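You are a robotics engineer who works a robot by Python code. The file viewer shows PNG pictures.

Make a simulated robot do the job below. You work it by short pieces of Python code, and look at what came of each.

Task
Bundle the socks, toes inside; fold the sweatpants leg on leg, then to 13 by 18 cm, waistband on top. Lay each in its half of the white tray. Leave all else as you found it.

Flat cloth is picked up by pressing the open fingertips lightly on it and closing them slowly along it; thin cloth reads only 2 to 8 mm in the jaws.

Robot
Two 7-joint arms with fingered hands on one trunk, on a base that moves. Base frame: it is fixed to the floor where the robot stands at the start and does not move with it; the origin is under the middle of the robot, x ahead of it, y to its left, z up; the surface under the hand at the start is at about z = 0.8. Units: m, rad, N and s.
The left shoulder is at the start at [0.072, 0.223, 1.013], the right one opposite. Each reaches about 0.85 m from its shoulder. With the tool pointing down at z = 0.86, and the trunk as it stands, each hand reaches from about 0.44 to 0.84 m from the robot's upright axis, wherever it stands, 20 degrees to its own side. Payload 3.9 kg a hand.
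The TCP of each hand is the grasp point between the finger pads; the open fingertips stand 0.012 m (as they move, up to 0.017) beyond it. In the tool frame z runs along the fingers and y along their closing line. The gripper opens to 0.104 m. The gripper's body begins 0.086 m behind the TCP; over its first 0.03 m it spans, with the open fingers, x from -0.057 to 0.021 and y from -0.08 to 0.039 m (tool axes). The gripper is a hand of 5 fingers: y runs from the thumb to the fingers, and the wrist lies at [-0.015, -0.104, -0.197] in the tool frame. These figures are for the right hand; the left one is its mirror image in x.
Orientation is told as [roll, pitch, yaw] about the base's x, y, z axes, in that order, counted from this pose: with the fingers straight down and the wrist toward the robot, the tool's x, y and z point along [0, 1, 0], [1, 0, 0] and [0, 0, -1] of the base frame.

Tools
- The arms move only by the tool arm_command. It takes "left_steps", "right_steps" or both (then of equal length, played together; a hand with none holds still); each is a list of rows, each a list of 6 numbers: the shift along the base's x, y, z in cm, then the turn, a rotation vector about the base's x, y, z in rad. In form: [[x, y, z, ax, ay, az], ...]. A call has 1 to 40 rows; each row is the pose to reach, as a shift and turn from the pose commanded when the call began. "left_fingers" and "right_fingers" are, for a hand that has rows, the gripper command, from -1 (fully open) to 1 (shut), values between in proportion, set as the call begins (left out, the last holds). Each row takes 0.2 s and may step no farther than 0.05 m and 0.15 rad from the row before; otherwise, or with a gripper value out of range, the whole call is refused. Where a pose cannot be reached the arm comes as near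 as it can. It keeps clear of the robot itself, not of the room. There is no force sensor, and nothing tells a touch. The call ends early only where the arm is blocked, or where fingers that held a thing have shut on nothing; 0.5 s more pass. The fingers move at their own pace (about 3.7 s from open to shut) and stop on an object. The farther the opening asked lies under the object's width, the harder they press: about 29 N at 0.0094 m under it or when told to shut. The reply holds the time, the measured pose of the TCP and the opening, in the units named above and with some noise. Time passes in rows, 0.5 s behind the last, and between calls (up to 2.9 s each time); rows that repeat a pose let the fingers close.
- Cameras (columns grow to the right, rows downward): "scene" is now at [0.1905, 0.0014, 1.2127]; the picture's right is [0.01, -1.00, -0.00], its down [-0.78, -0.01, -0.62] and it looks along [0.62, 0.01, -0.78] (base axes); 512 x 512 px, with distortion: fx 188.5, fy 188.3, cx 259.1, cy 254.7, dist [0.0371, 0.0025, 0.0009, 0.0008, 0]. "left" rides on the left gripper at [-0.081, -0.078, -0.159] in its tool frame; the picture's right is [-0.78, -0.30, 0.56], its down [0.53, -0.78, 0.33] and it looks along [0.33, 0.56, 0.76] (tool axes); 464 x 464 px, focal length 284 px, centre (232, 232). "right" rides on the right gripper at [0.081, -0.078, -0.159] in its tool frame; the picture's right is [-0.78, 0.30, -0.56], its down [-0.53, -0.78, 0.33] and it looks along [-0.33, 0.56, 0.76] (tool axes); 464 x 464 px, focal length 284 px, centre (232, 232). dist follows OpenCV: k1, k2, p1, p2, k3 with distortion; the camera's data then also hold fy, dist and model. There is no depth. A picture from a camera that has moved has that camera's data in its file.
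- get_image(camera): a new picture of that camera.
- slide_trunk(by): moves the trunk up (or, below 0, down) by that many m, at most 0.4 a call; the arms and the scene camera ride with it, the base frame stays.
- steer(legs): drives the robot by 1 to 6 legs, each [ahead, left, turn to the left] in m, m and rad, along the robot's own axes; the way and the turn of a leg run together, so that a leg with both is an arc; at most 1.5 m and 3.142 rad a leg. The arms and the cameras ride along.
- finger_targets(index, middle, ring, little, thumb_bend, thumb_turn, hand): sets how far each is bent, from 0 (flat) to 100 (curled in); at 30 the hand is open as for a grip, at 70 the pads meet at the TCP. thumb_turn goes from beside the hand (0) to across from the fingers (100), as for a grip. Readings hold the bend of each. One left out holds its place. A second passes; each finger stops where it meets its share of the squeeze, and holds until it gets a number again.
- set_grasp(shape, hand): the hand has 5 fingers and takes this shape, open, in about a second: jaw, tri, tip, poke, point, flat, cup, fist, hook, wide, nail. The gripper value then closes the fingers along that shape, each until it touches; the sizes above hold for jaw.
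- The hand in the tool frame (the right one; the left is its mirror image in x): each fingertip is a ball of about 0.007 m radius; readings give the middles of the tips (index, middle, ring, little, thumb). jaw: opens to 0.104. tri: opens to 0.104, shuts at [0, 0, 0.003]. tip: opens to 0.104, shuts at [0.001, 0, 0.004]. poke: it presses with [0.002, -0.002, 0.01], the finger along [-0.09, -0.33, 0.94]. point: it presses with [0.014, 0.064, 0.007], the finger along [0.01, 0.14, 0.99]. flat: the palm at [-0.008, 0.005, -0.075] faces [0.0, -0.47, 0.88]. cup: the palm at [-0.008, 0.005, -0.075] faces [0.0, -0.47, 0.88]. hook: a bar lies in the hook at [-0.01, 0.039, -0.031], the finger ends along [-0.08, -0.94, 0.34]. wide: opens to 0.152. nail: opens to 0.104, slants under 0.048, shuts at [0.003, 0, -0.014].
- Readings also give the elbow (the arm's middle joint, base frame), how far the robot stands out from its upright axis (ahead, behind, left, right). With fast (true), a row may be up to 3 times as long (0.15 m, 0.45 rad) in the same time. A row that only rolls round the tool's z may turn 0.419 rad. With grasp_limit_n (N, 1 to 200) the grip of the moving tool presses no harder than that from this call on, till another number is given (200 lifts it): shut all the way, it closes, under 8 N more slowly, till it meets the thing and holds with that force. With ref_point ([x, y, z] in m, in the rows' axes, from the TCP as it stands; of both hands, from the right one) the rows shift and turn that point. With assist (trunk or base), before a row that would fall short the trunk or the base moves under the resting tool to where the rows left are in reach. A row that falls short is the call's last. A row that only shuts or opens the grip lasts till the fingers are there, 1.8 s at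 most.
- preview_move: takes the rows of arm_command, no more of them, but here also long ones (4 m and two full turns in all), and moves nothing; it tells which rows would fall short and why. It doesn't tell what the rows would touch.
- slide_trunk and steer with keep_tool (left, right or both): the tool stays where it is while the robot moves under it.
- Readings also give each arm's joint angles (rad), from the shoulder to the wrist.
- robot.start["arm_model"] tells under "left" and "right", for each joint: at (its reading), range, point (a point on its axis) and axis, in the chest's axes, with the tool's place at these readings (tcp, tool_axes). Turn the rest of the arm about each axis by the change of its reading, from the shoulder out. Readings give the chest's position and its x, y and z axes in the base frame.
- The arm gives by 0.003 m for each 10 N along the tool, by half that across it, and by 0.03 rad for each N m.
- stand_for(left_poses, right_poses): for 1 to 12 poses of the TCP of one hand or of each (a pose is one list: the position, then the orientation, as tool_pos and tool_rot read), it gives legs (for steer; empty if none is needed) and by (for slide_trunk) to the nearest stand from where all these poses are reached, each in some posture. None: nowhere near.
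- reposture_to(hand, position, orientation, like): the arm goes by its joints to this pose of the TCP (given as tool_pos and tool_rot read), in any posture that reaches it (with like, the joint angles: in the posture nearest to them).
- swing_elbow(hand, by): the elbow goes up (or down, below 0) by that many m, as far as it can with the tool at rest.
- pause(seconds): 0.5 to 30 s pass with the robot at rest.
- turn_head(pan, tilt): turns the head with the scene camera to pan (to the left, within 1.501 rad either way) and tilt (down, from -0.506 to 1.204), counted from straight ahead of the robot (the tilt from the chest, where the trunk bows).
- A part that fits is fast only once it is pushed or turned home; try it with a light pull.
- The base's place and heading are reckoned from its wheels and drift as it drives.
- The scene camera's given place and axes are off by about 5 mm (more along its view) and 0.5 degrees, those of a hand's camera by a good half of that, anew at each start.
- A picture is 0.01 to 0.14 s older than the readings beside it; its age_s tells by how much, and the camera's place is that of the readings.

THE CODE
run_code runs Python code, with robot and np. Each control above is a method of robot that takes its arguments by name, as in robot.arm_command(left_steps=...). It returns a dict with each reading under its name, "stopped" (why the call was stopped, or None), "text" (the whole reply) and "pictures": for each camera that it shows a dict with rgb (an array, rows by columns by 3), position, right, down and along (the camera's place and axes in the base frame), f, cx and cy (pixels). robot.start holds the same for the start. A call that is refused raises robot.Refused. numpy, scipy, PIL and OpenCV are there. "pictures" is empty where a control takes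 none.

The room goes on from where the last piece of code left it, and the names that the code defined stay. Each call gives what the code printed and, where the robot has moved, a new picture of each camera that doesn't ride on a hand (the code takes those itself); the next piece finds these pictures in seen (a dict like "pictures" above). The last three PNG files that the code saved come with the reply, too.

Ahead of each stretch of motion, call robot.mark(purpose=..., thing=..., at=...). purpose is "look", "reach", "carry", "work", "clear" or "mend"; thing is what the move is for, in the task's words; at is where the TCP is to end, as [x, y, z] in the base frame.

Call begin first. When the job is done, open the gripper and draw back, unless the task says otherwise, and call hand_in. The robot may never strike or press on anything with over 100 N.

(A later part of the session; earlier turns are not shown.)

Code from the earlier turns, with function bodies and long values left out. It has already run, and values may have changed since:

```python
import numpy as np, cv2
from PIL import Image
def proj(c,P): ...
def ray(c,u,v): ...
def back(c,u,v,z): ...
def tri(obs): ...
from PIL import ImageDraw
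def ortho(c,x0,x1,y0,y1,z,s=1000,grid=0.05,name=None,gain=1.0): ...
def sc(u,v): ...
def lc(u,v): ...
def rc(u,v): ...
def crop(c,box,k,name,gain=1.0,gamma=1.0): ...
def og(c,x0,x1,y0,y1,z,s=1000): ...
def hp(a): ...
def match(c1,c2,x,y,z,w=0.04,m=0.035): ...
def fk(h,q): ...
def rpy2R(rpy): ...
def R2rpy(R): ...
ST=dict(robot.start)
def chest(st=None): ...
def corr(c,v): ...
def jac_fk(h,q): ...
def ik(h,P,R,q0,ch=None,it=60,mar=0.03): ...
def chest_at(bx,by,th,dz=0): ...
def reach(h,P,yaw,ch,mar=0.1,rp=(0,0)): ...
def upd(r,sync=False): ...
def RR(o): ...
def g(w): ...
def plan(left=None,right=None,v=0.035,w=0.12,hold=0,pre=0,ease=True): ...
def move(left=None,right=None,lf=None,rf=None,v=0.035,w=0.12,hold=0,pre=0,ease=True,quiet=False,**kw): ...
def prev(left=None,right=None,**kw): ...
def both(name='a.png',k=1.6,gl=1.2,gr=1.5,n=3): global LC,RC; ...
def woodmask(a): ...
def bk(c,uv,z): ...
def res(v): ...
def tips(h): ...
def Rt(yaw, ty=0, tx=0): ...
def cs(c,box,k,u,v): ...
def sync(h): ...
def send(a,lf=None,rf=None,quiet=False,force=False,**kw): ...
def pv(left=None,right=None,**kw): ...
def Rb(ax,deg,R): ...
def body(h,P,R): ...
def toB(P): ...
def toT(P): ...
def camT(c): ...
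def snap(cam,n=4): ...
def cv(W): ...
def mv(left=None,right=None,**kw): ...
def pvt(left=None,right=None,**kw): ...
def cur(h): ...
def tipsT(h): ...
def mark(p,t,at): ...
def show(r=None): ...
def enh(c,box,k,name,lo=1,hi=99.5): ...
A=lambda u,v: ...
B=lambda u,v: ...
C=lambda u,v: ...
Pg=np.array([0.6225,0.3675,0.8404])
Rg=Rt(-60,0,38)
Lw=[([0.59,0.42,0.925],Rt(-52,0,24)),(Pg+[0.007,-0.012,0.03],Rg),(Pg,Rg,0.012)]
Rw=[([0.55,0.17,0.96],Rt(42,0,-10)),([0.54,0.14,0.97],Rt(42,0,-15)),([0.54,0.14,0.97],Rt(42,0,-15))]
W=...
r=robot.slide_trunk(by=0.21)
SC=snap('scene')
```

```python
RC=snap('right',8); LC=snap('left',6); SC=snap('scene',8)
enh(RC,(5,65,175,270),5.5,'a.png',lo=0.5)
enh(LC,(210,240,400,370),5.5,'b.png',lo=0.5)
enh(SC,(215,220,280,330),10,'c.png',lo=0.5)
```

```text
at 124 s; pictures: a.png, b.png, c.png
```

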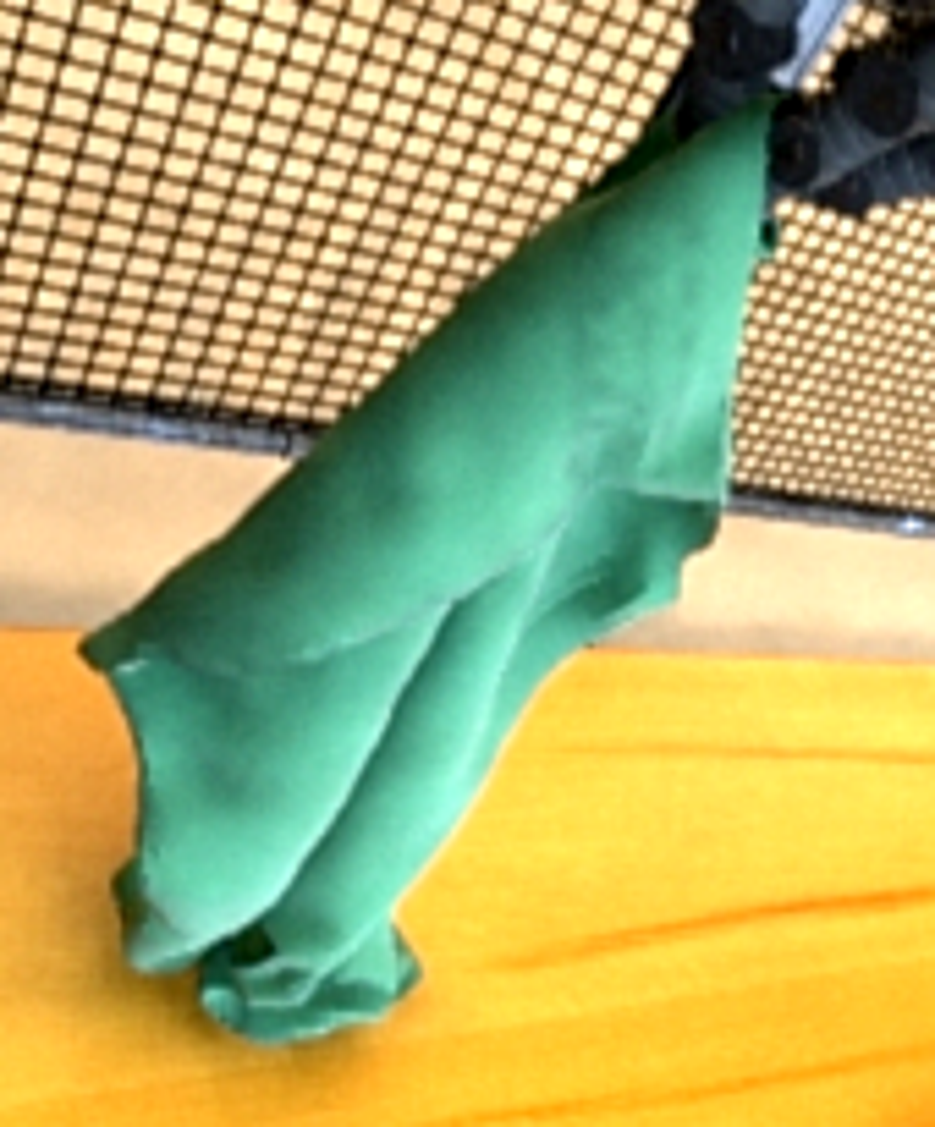

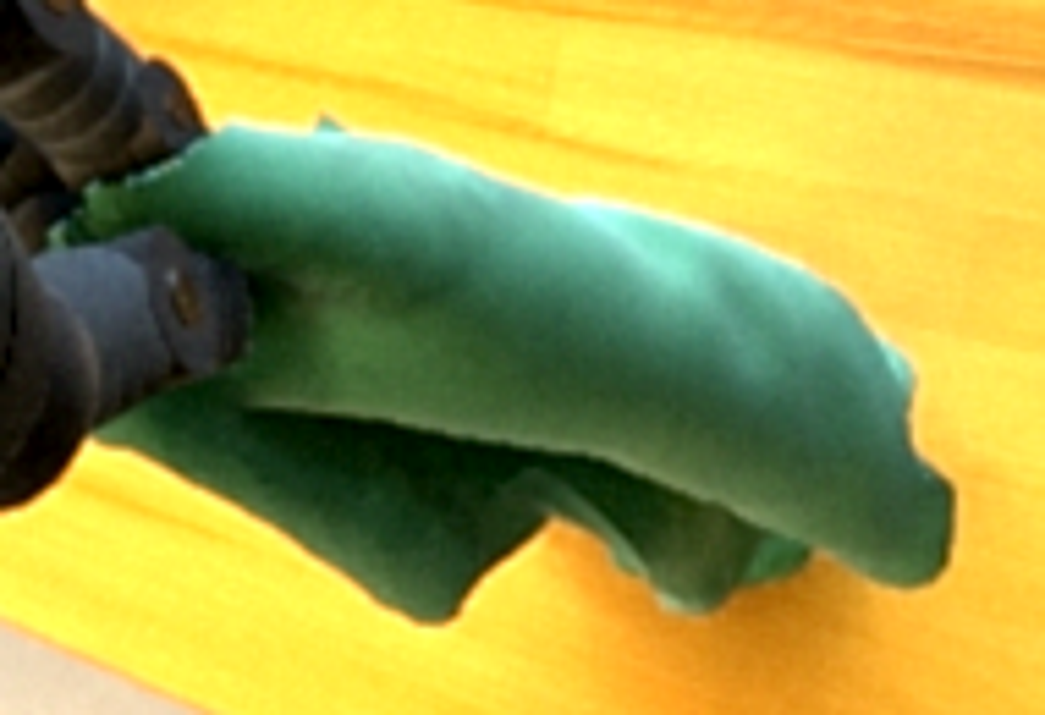

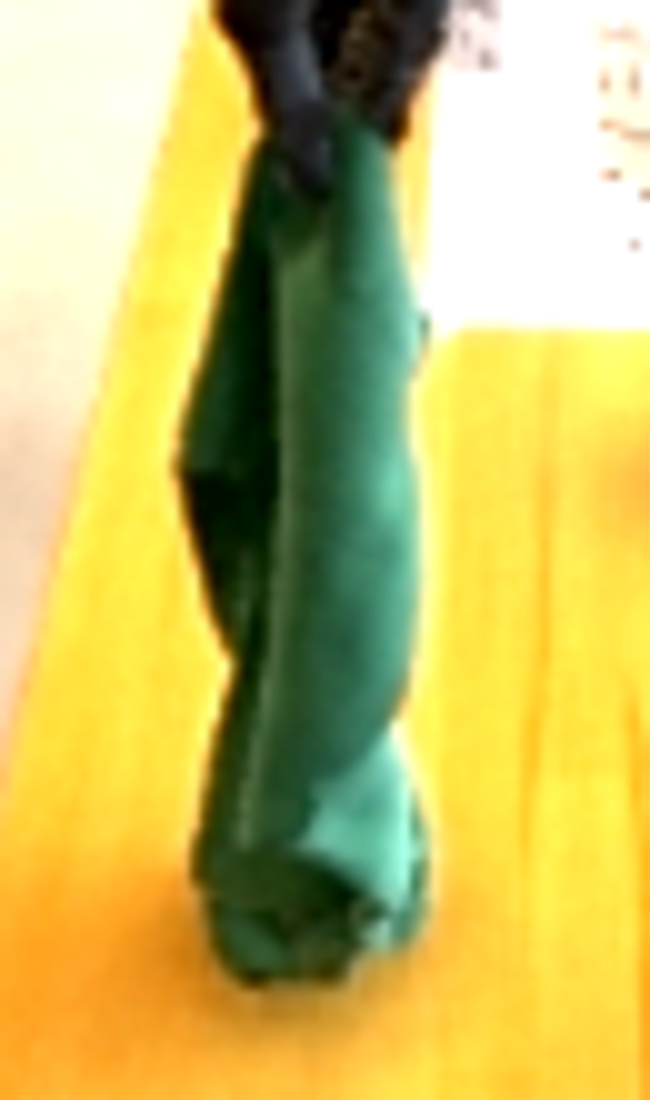

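```python
def epi(src,pts,dst,box,k,name,rng=(0.1,0.7)):
    im=enh(dst,box,k,name,lo=0.5); dr=ImageDraw.Draw(im)
    for i,(c,u,v) in enumerate(pts):
        d=ray(c,u,v); P=c['position']+np.outer(np.linspace(*rng,60),d); uv=(proj(dst,P)+.5-box[:2])*k
        col=['red','blue','magenta','yellow','white','cyan','orange','black'][i%8]
        dr.line([tuple(x) for x in uv],fill=col,width=1)
    im.save(name)
B=lambda u,v: cs(RC,(5,65),5.5,u,v); C=lambda u,v: cs(LC,(210,240),5.5,u,v); A=lambda u,v: cs(SC,(215,220),10,u,v)
pts=[B(80,650),B(725,500),B(680,595),B(135,968),B(422,972),B(775,240),B(590,645)]
epi(RC,pts,SC,(205,220,290,330),10,'a.png'); epi(RC,pts,LC,(210,240,400,370),5.5,'b.png')
print(RC['position'],LC['position'],SC['position'])
```

```text
[0.37418287 0.12484528 1.33325477] [0.50638545 0.40160083 1.3370933 ] [0.17289614 0.36835743 1.45332714]
at 124 s; pictures: a.png, b.png
```

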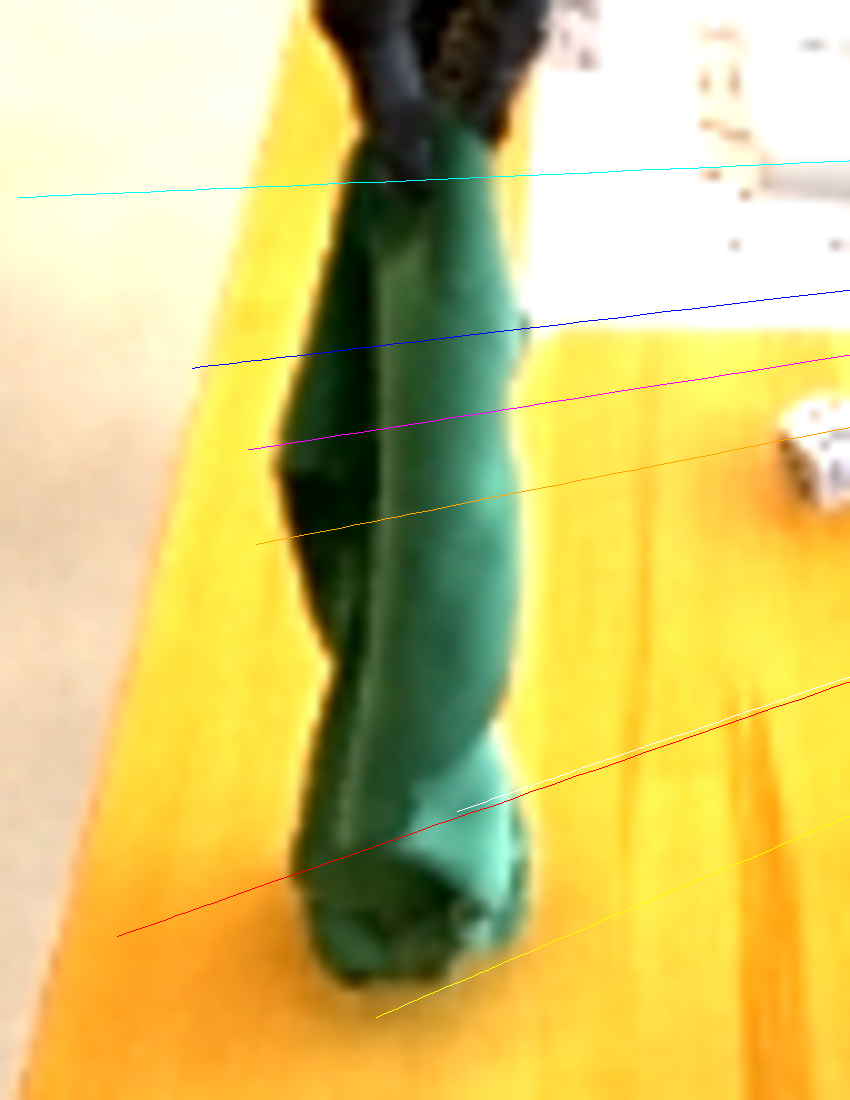

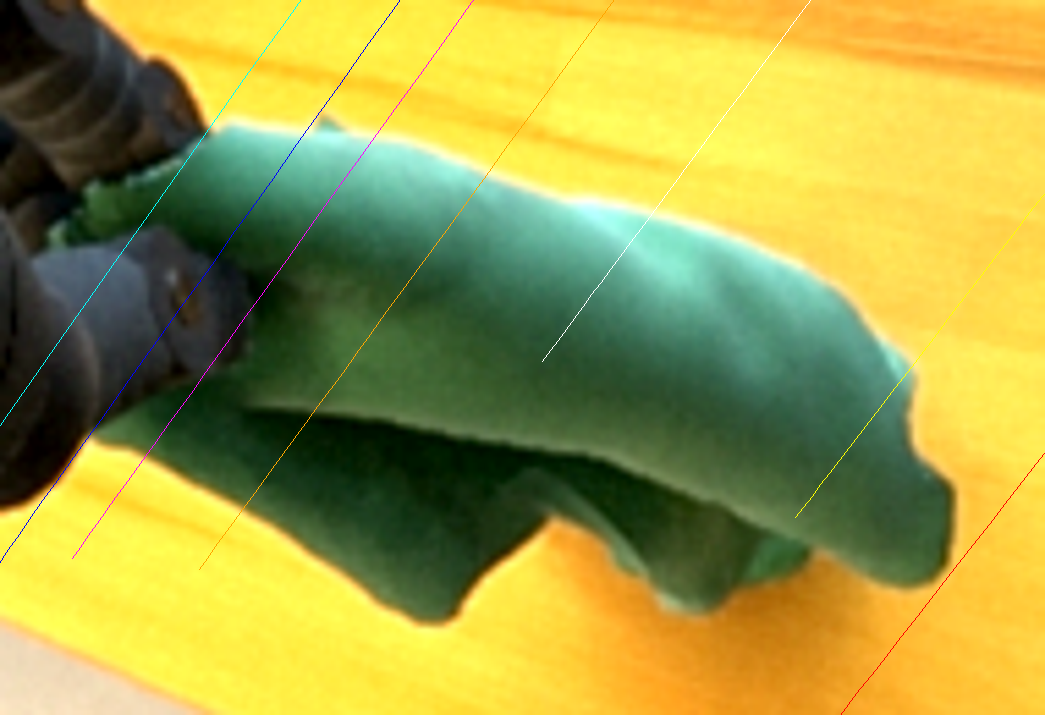

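```python
A2=lambda u,v: cs(SC,(205,220),10,u,v)
print('red',tri([B(80,650),A2(330,862),C(940,570)]))
print('blue',tri([B(725,500),A2(525,322),C(325,118)]))
print('left corner',tri([A2(278,468),C(440,622)]))
print('yellow',tri([B(135,968),A2(490,950),C(900,360)]))
def side(c,plane,val,a0,a1,z0,z1,s=2000,name='a.png',gain=1.5):
    H=int((z1-z0)*s); Wd=int((a1-a0)*s); zz=z1-(np.arange(H)+.5)/s
    aa=a0+(np.arange(Wd)+.5)/s if plane=='v' else a1-(np.arange(Wd)+.5)/s
    Zz,Aa=np.meshgrid(zz,aa,indexing='ij')
    P=np.stack([Aa,np.full_like(Aa,val),Zz],-1) if plane=='v' else np.stack([np.full_like(Aa,val),Aa,Zz],-1)
    uv=proj(c,P.reshape(-1,3)).reshape(H,Wd,2).astype(np.float32)
    o=cv2.remap(c['rgb'],uv[...,0],uv[...,1],cv2.INTER_CUBIC); im=Image.fromarray(np.clip(o*gain,0,255).astype(np.uint8)); dr=ImageDraw.Draw(im,'RGBA')
    for z in np.arange(np.ceil(z0*20)/20,z1,.05): y=(z1-z)*s; dr.line([(0,y),(Wd,y)],fill=(255,255,255,60)); dr.text((2,y),f'{z:.2f}',fill='yellow')
    for a in np.arange(np.ceil(a0*20)/20,a1,.05): x=((a-a0) if plane=='v' else (a1-a))*s; dr.line([(x,0),(x,H)],fill=(255,255,255,60)); dr.text((x+2,2),f'{a:.2f}',fill='yellow')
    if name: im.save(name)
    return im
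side(RC,'v',0.40,0.45,0.8,0.75,1.22,s=2200,name='a.png',gain=1.9)
```

```text
red (array([0.53956726, 0.4381858 , 0.94231943]), [array([-0.7,  0.3]), array([ 1.6, -0.3]), array([-0.4,  4.7])])
blue (array([0.63277509, 0.37810843, 1.08775988]), [array([-0.6, -1. ]), array([1.1, 0.4]), array([-2. ,  1.8])])
left corner (array([0.60637949, 0.45799861, 1.05106844]), [array([0.2, 0. ]), array([-0.2,  0.7])])
yellow (array([0.56345421, 0.39150132, 0.85228824]), [array([ 1.5, -1. ]), array([0.9, 0.6]), array([0.1, 1.6])])
at 124 s; pictures: a.png
```

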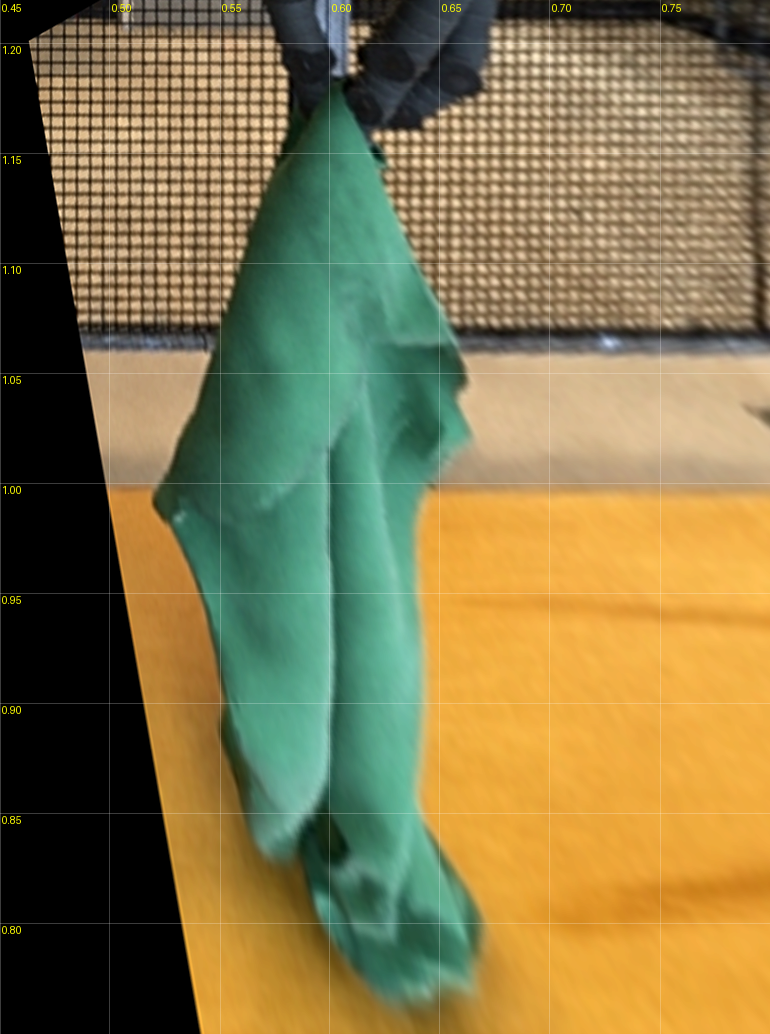

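```python
W=[([0.60,0.41,1.25],Rt(-75,0,-12)),([0.585,0.41,1.32],Rt(-105,0,-25))]
pvt(W)
mark('work','sweatpants',W[-1][0])
r=mv(W,v=0.03)
SC=snap('scene',6); RC=snap('right',6); LC=snap('left',4)
side(RC,'v',0.41,0.42,0.8,0.78,1.34,s=1900,name='a.png',gain=1.9)
side(SC,'u',0.585,0.25,0.57,0.78,1.36,s=1800,name='b.png',gain=1.9)
crop(LC,(0,0,464,464),2,'c.png',gain=1.4,gamma=0.8)
```

```text
11 rows: every row is in reach
left [0.5846 0.4102 1.3206] [  -0.  -25. -105.] w 0.0 err [-0.4  0.2  0.6] q [ 1.59  0.22 -0.58  0.92  1.95 -1.8  -0.84]
right [0.5222 0.1414 1.2121] [ -3. -18.  42.] w 0.0583 err [-0.5  0.2  0.8] q [ 1.18  1.2  -0.61  2.11 -1.57  1.19 -3.01]
clock 126.3 stopped None base [0.093 0.364] 0.002 chest [0.066 0.367 1.239]
at 130 s; pictures: scene, a.png, b.png, c.png
```

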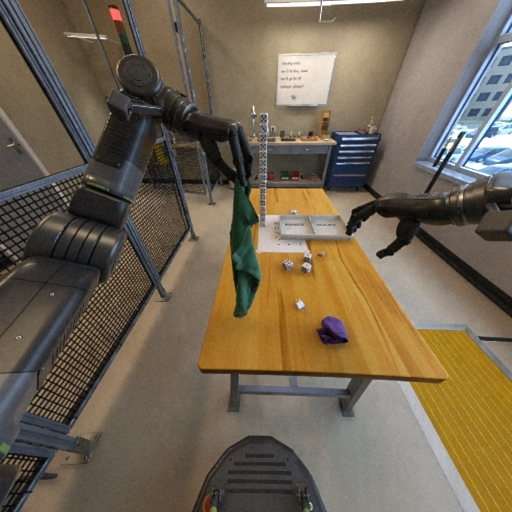

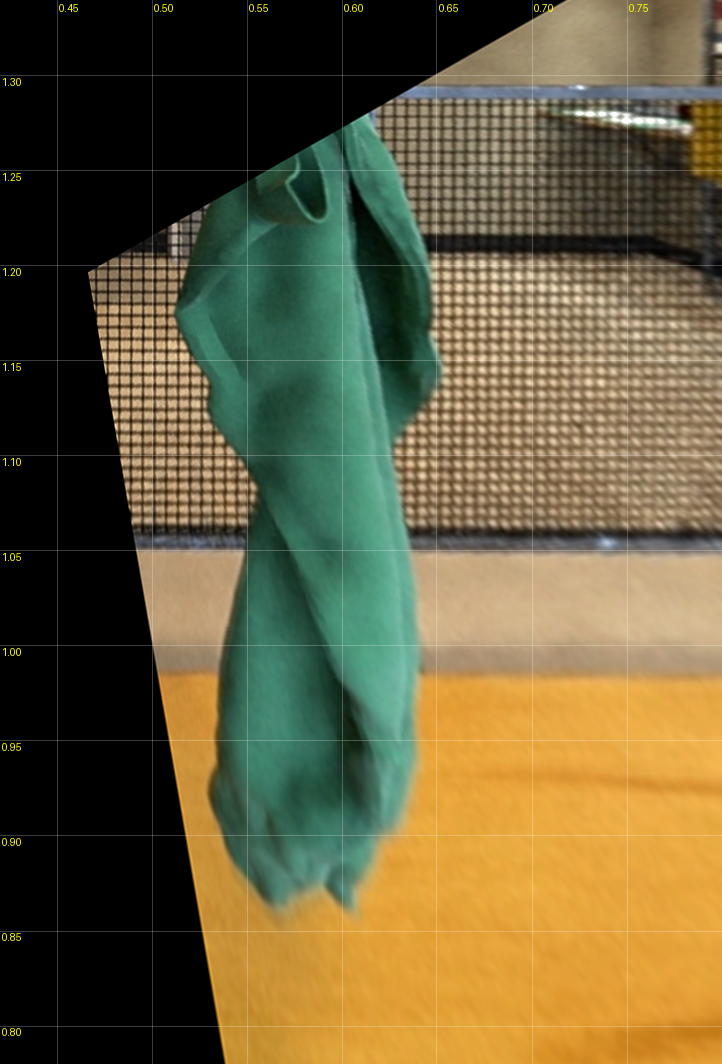

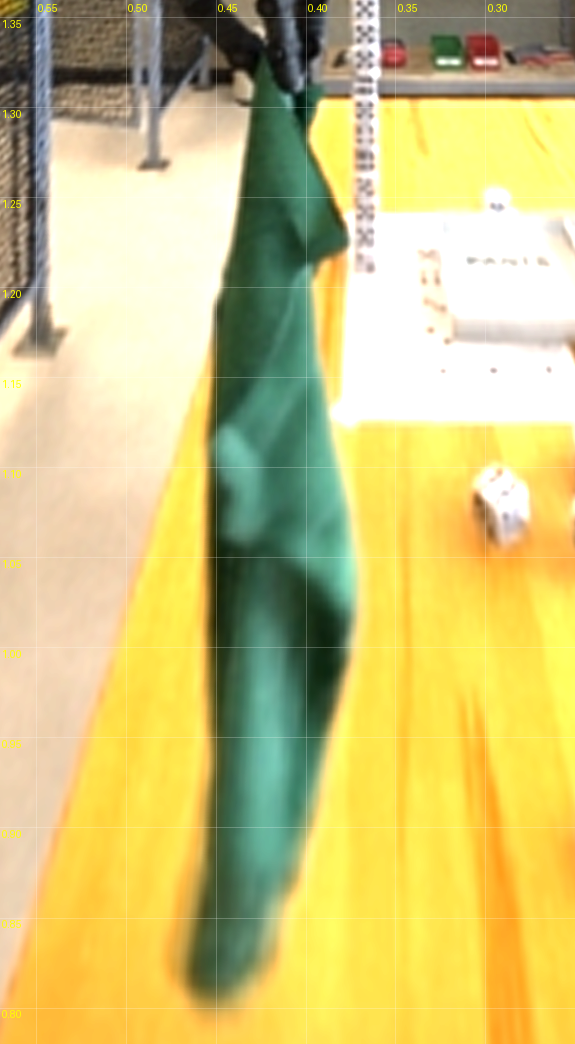

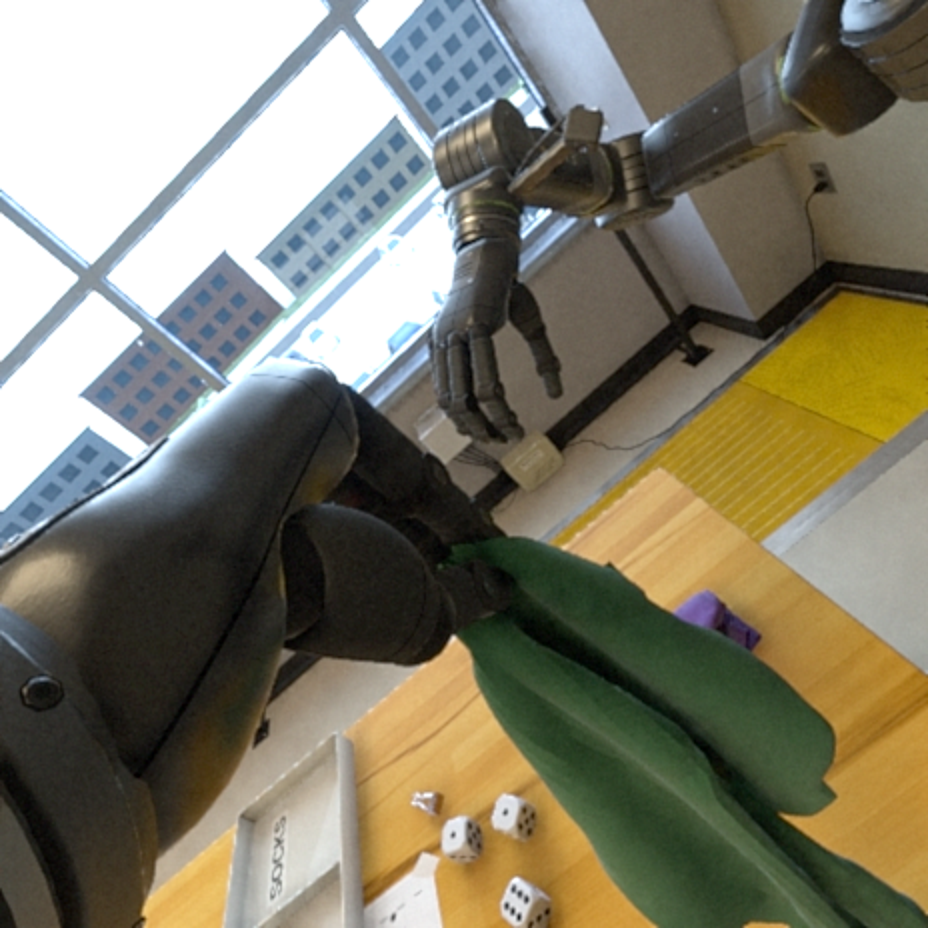

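```python
SC=snap('scene',10); RC=snap('right',10); LC=snap('left',6)
enh(RC,(0,0,240,240),4.5,'a.png',lo=0.5)
enh(SC,(215,165,285,325),7,'b.png',lo=0.5)
enh(LC,(200,245,464,464),4,'c.png',lo=0.5)
print(ST['left_fingertips'])
```

```text
[[-0.0068, 0.0044, 0.0046], [0.012, 0.0023, 0.0038], [0.0282, -0.0014, 0.0005], [0.0421, 0.0018, -0.0124], [-0.0012, -0.0071, 0.003]]
at 130 s; pictures: a.png, b.png, c.png
```

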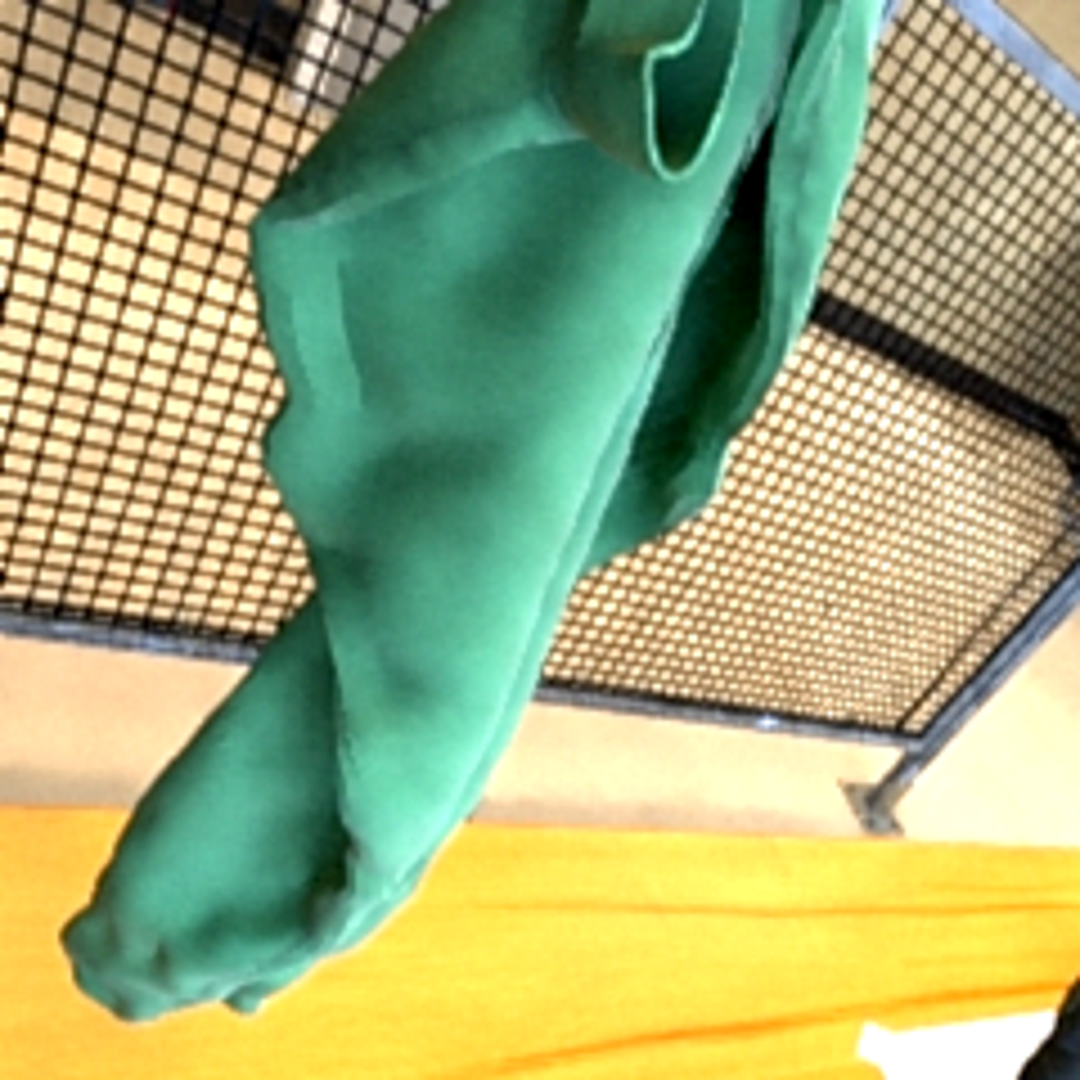

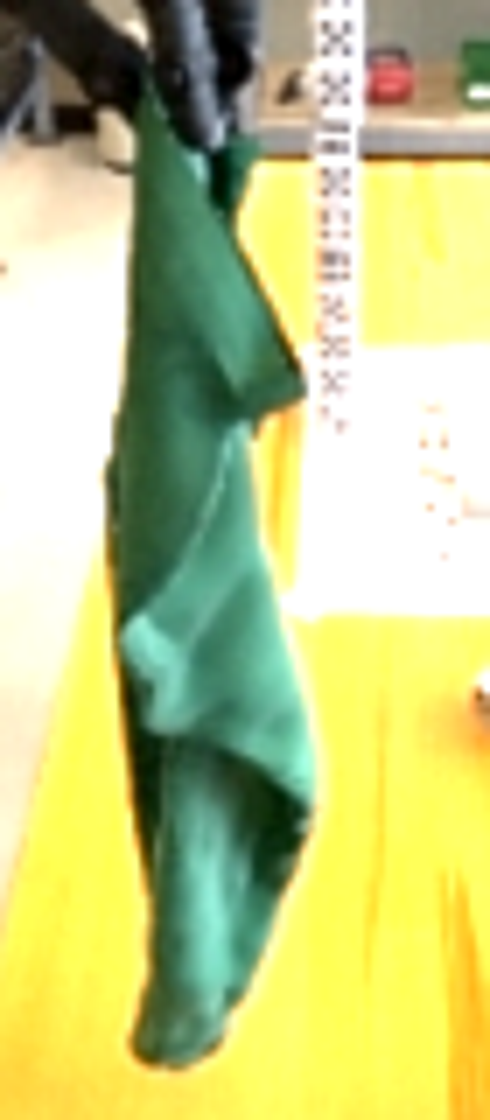

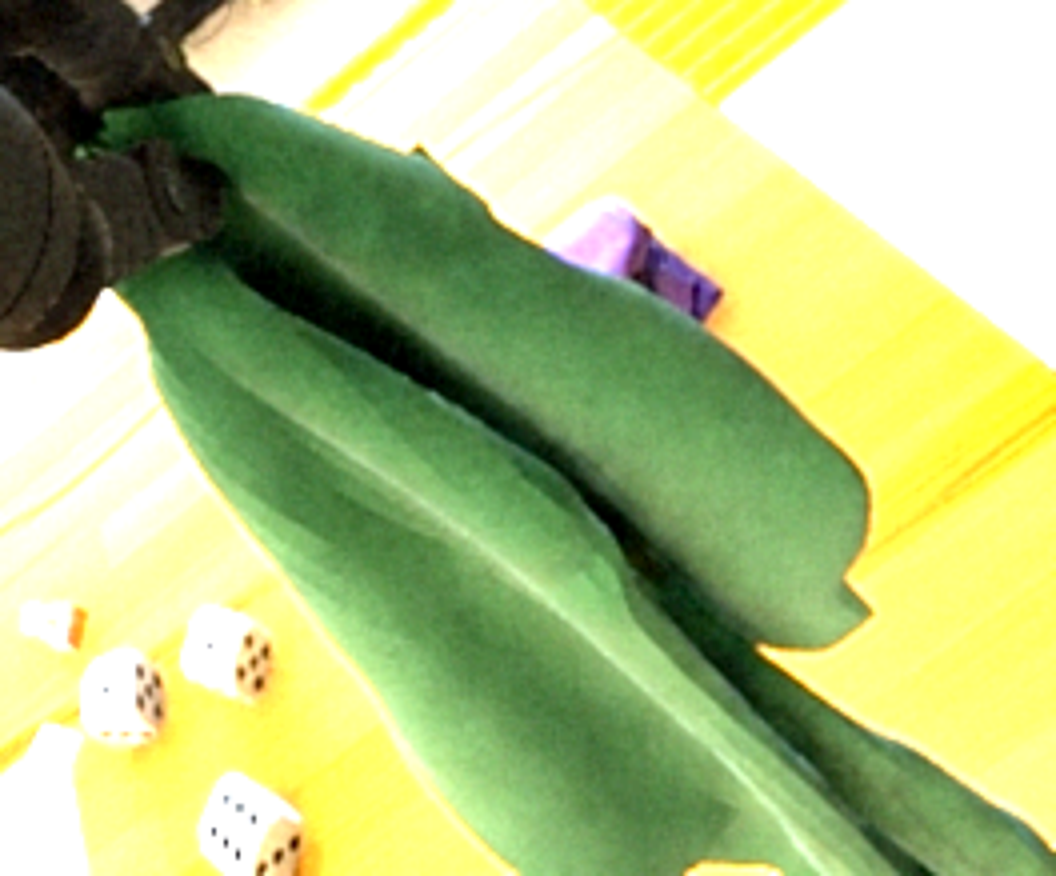

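```python
W=[([0.545,0.20,1.24],Rt(25,35,-8)),([0.575,0.295,1.265],Rt(5,72,0))]
pvt(right=W)
mark('reach','waistband of the sweatpants',[0.585,0.385,1.27])
r=mv(right=W,rf=0.05,w=0.135)
RC=snap('right',6); SC=snap('scene',6)
crop(RC,(0,0,464,464),2,'a.png',gain=1.4,gamma=0.75)
```

```text
13 rows: every row is in reach
left [0.5846 0.4102 1.321 ] [  -0.  -25. -105.] w 0.0 err [-0.4  0.2  1. ] q [ 1.59  0.22 -0.58  0.92  1.95 -1.8  -0.84]
right [0.5742 0.2951 1.2667] [72. -0.  5.] w 0.0499 err [-0.8  0.1  1.7] q [ 1.08  0.84 -0.65  1.94 -1.6   0.86 -1.87]
clock 133.3 stopped None base [0.093 0.364] 0.002 chest [0.066 0.368 1.239]
at 134 s; pictures: scene, a.png
```

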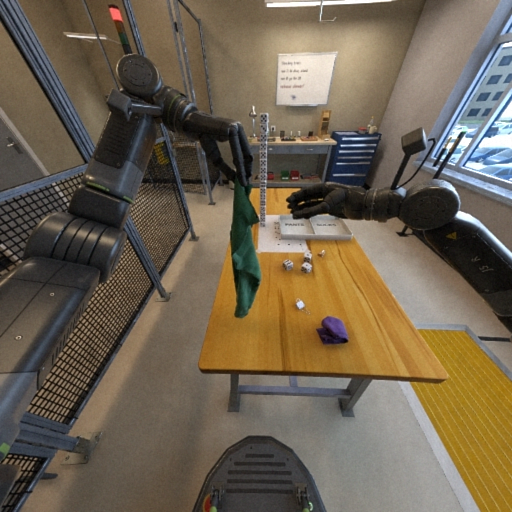

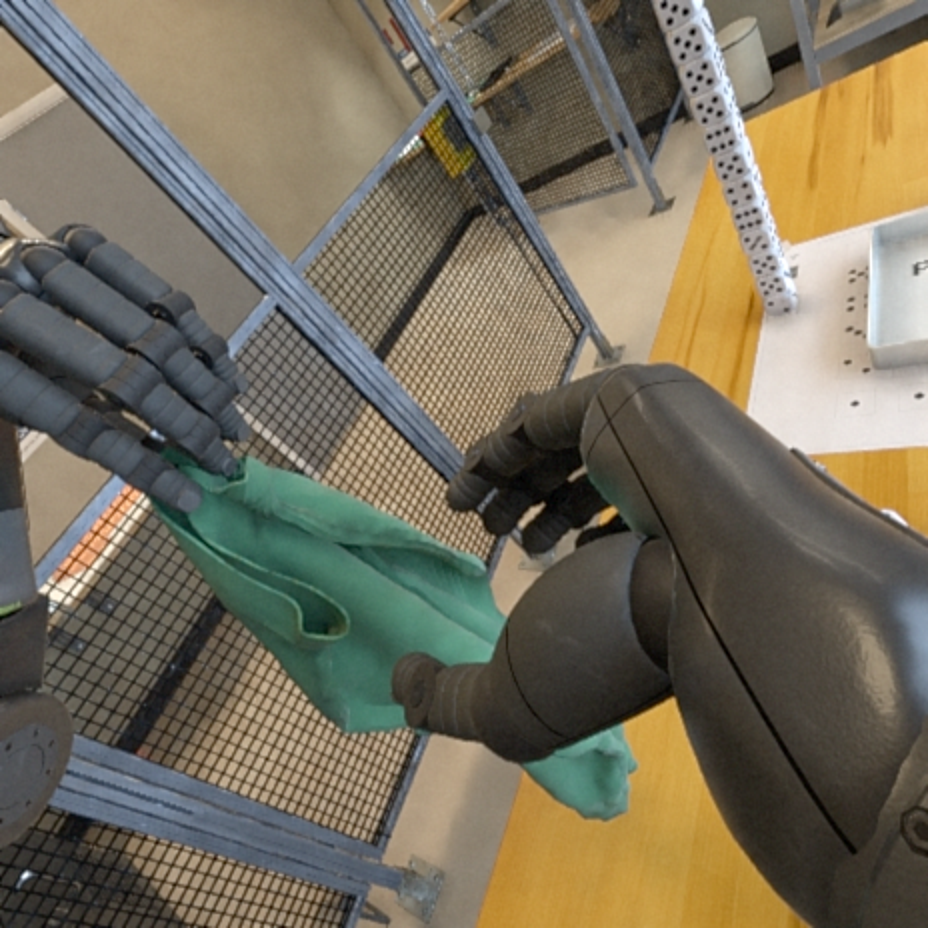

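```python
RC=snap('right',12)
side(RC,'v',0.405,0.51,0.67,1.17,1.36,s=5500,name='a.png',gain=1.9)
side(RC,'v',0.41,0.45,0.72,0.8,1.36,s=1900,name='b.png',gain=1.7)
print(tipsT('left'))
```

```text
[[0.577 0.406 1.319]
 [0.595 0.404 1.318]
 [0.612 0.404 1.32 ]
 [0.626 0.403 1.333]
 [0.585 0.416 1.315]]
at 134 s; pictures: a.png, b.png
```

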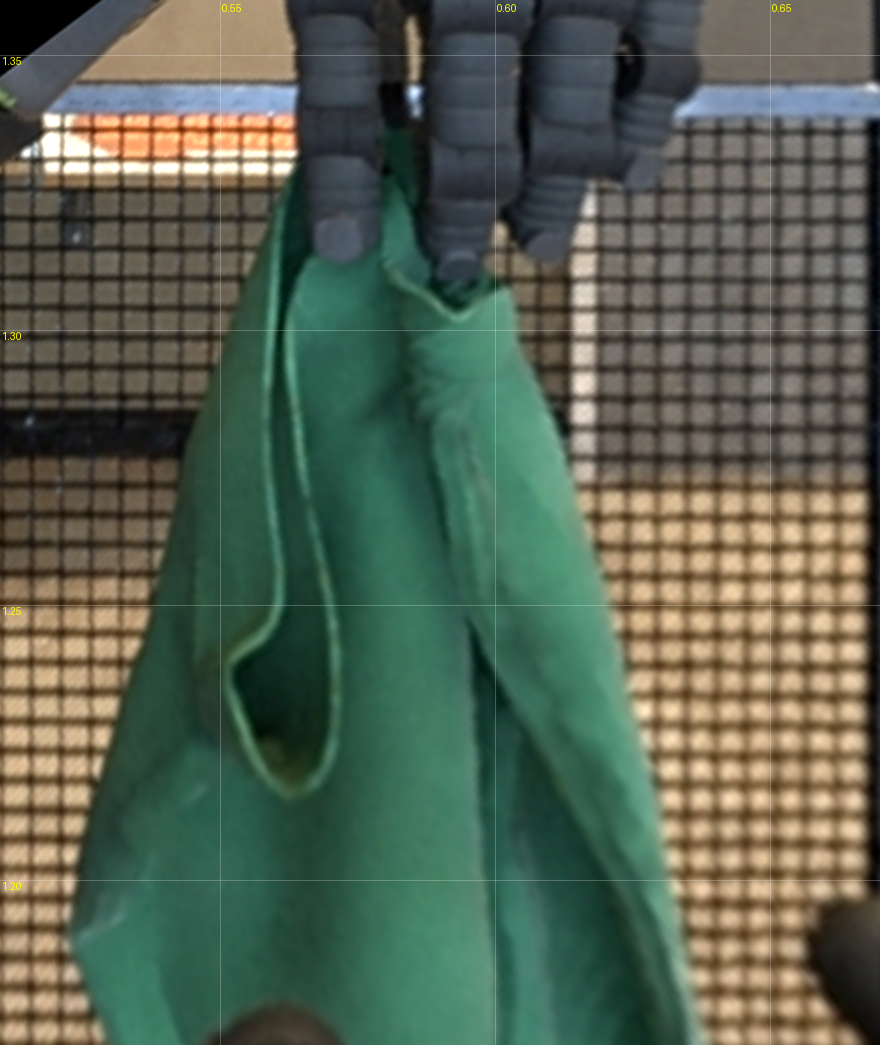

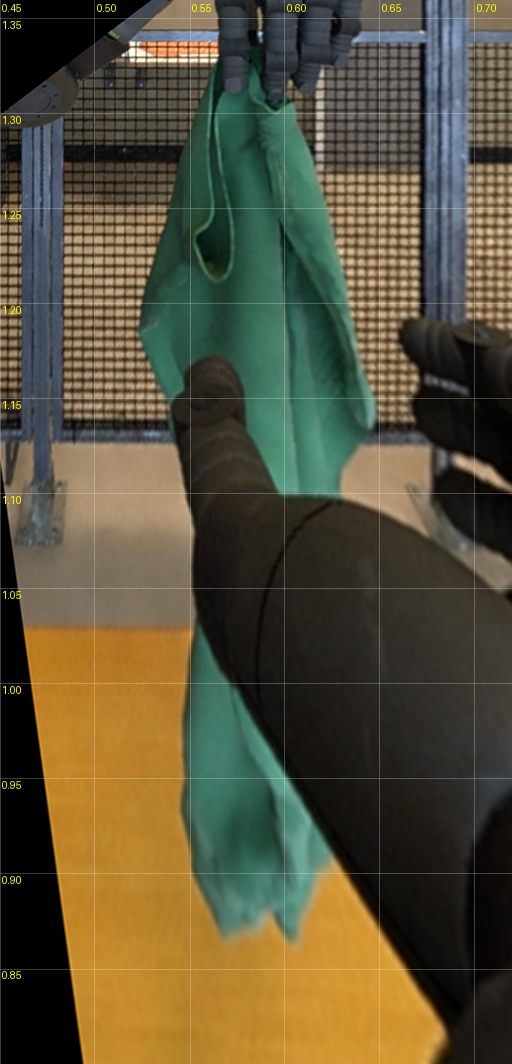

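```python
SC=snap('scene',8)
def sv(c,u,z,v): uv=proj(c,[u,v,z])[0]; return (c,uv[0],uv[1])
A=lambda u,v: cs(SC,(215,165),7,u,v)
print('loop bottom',tri([A(304,392),sv(RC,0.563,1.2155,0.405)]))
print('band lower edge',tri([A(243,418),sv(RC,0.549,1.226,0.405)]))
print('hip corner',tri([A(135,632),sv(RC,0.523,1.188,0.405)]))
print('cuff corner',tri([A(255,145),sv(RC,0.603,1.307,0.405)]))
enh(SC,(220,165,280,245),13,'a.png',lo=0.5)
enh(RC,(240,340,340,430),9,'b.png',lo=0.5)
```

```text
loop bottom (array([0.55708169, 0.37626373, 1.23819305]), [array([0.3, 0.7]), array([-1.2, -1.6])])
band lower edge (array([0.54803581, 0.39600566, 1.23378445]), [array([0.3, 0.6]), array([-1. , -1.4])])
hip corner (array([0.52500464, 0.43486884, 1.16359026]), [array([0.1, 0.2]), array([-0.3, -0.4])])
cuff corner (array([0.59793163, 0.39360357, 1.30823639]), [array([-0.3, -1.3]), array([2. , 2.5])])
at 134 s; pictures: a.png, b.png
```

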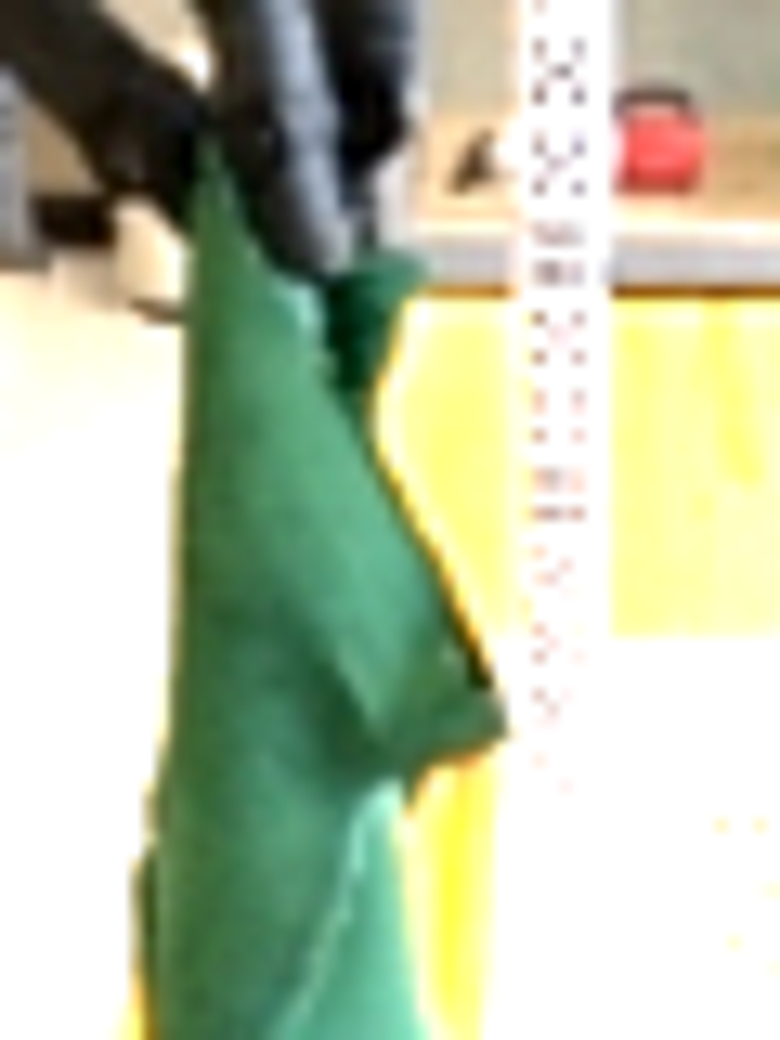

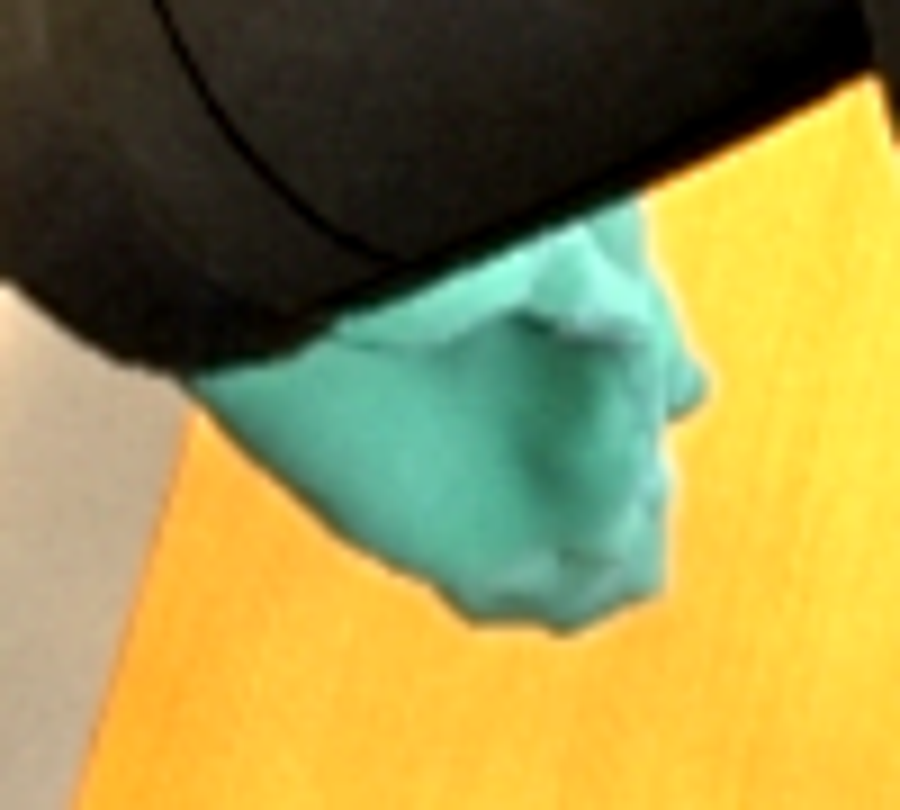

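```python
Rg=Rt(15,93); Pg=np.array([0.558,0.391,1.254])
W=[(Pg-0.04*Rg[:,2],Rg,0.025),(Pg,Rg,0.012)]
mark('reach','waistband of the sweatpants',Pg)
r=mv(right=W,rf=0.03)
print(tipsT('right'))
RC=snap('right',4); SC=snap('scene',6)
crop(RC,(100,170,340,400),4,'a.png',gain=1.5,gamma=0.75)
enh(SC,(220,165,290,245),12,'b.png',lo=0.5)
```

```text
left [0.5848 0.4108 1.3209] [  -0.  -25. -105.] w 0.0 err [-0.2  0.8  0.9] q [ 1.6   0.22 -0.58  0.92  1.95 -1.8  -0.84]
right [0.5576 0.3917 1.2558] [93.  0. 15.] w 0.0283 err [-0.4  0.7  1.8] q [ 0.92  0.59 -0.7   1.9  -1.54  0.56 -1.94]
clock 136.0 stopped None base [0.093 0.364] 0.002 chest [0.066 0.368 1.238]
[[0.578 0.401 1.262]
 [0.578 0.401 1.246]
 [0.579 0.399 1.229]
 [0.584 0.389 1.212]
 [0.535 0.389 1.256]]
at 138 s; pictures: scene, a.png, b.png
```

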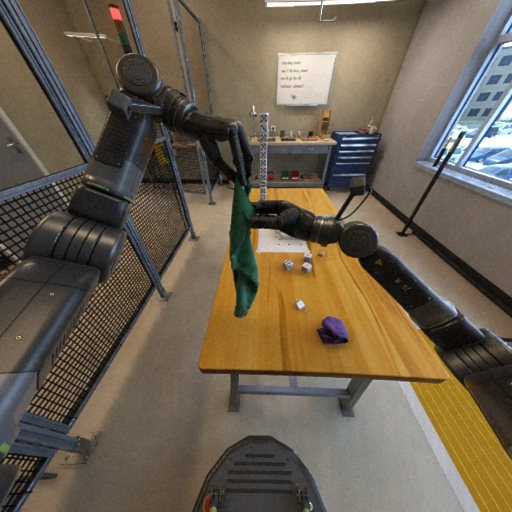

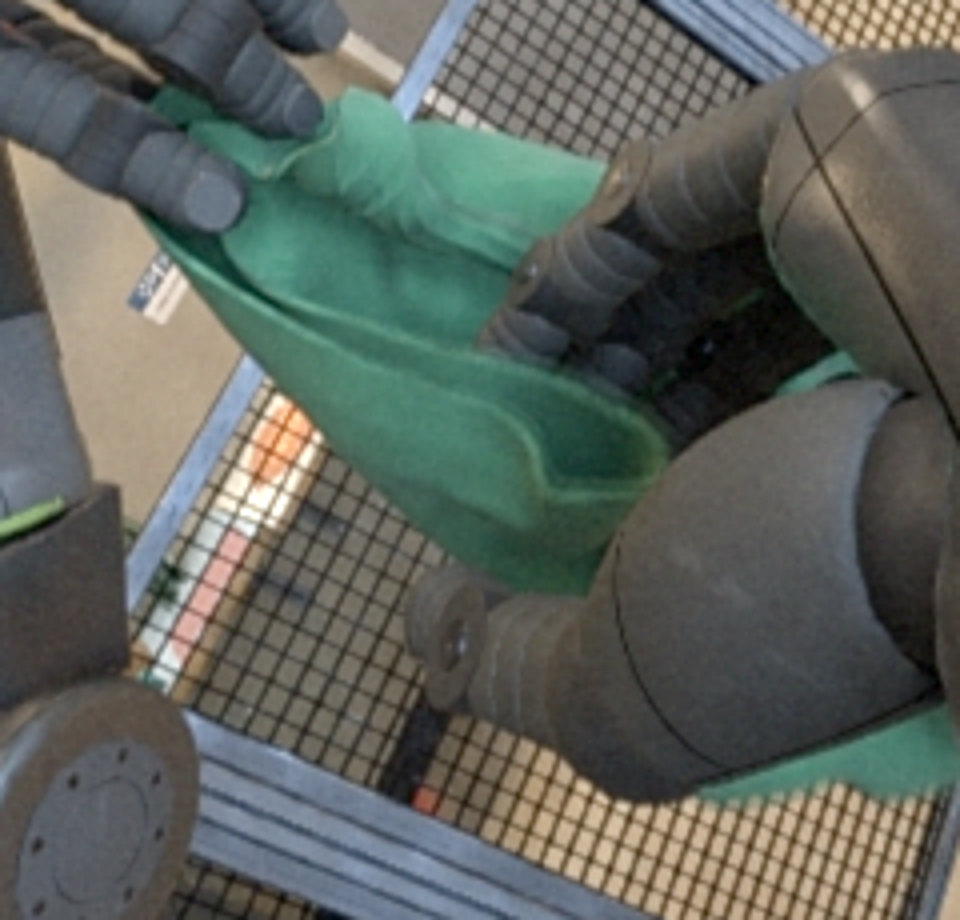

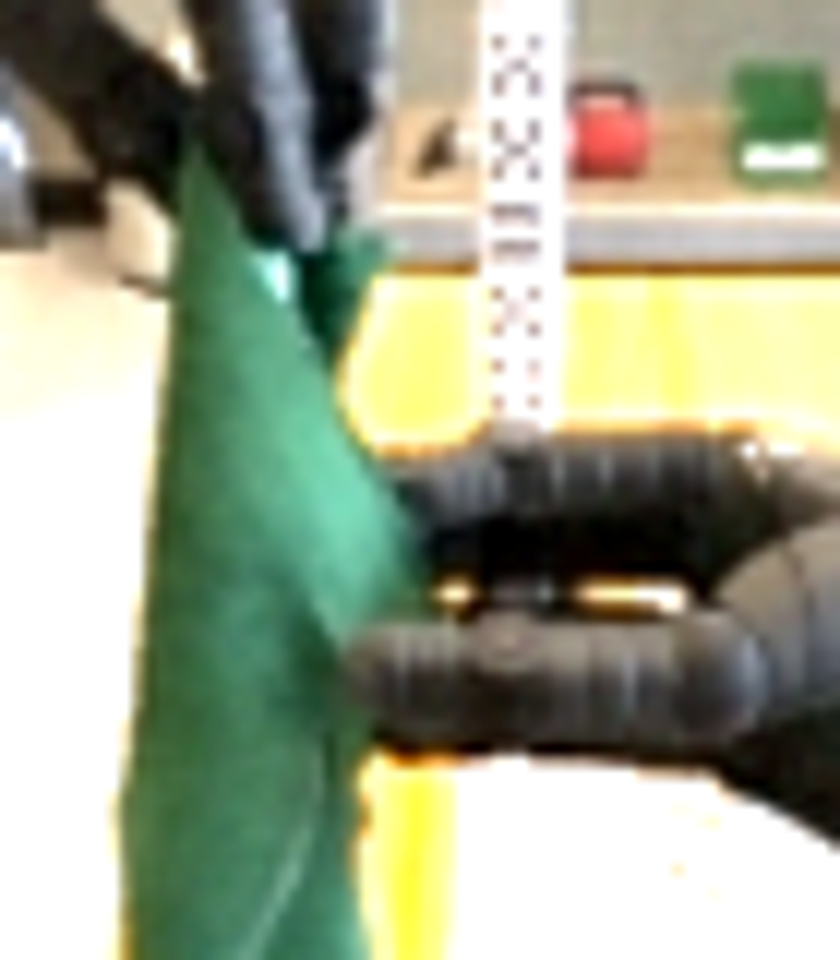

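```python
mark('work','sweatpants',Pg)
r=mv(right=[(Pg+0.002*Rg[:,2],Rg,0.0004)],rf=0,ease=False)
print(ST['right_fingertips'],ST['left_bend'])
RC=snap('right',3)
crop(RC,(100,170,340,400),4,'a.png',gain=1.5,gamma=0.75)
```

```text
left [0.5848 0.4109 1.3208] [  -0.  -25. -105.] w 0.0 err [-0.2  0.9  0.8] q [ 1.6   0.22 -0.58  0.92  1.95 -1.8  -0.84]
right [0.5572 0.3928 1.2553] [93.  0. 15.] w 0.0 err [-0.2 -0.1  1.2] q [ 0.92  0.59 -0.7   1.9  -1.54  0.56 -1.93]
clock 141.0 stopped None base [0.093 0.364] 0.002 chest [0.066 0.368 1.238]
[[0.0067, 0.0035, 0.0047], [-0.0095, 0.002, 0.0037], [-0.0264, -0.0007, 0.0001], [-0.0427, 0.0014, -0.012], [0.0015, -0.0066, 0.0024]] [68.0, 71.0, 72.0, 72.0, 71.0, 100.0]
at 142 s; pictures: scene, a.png
```

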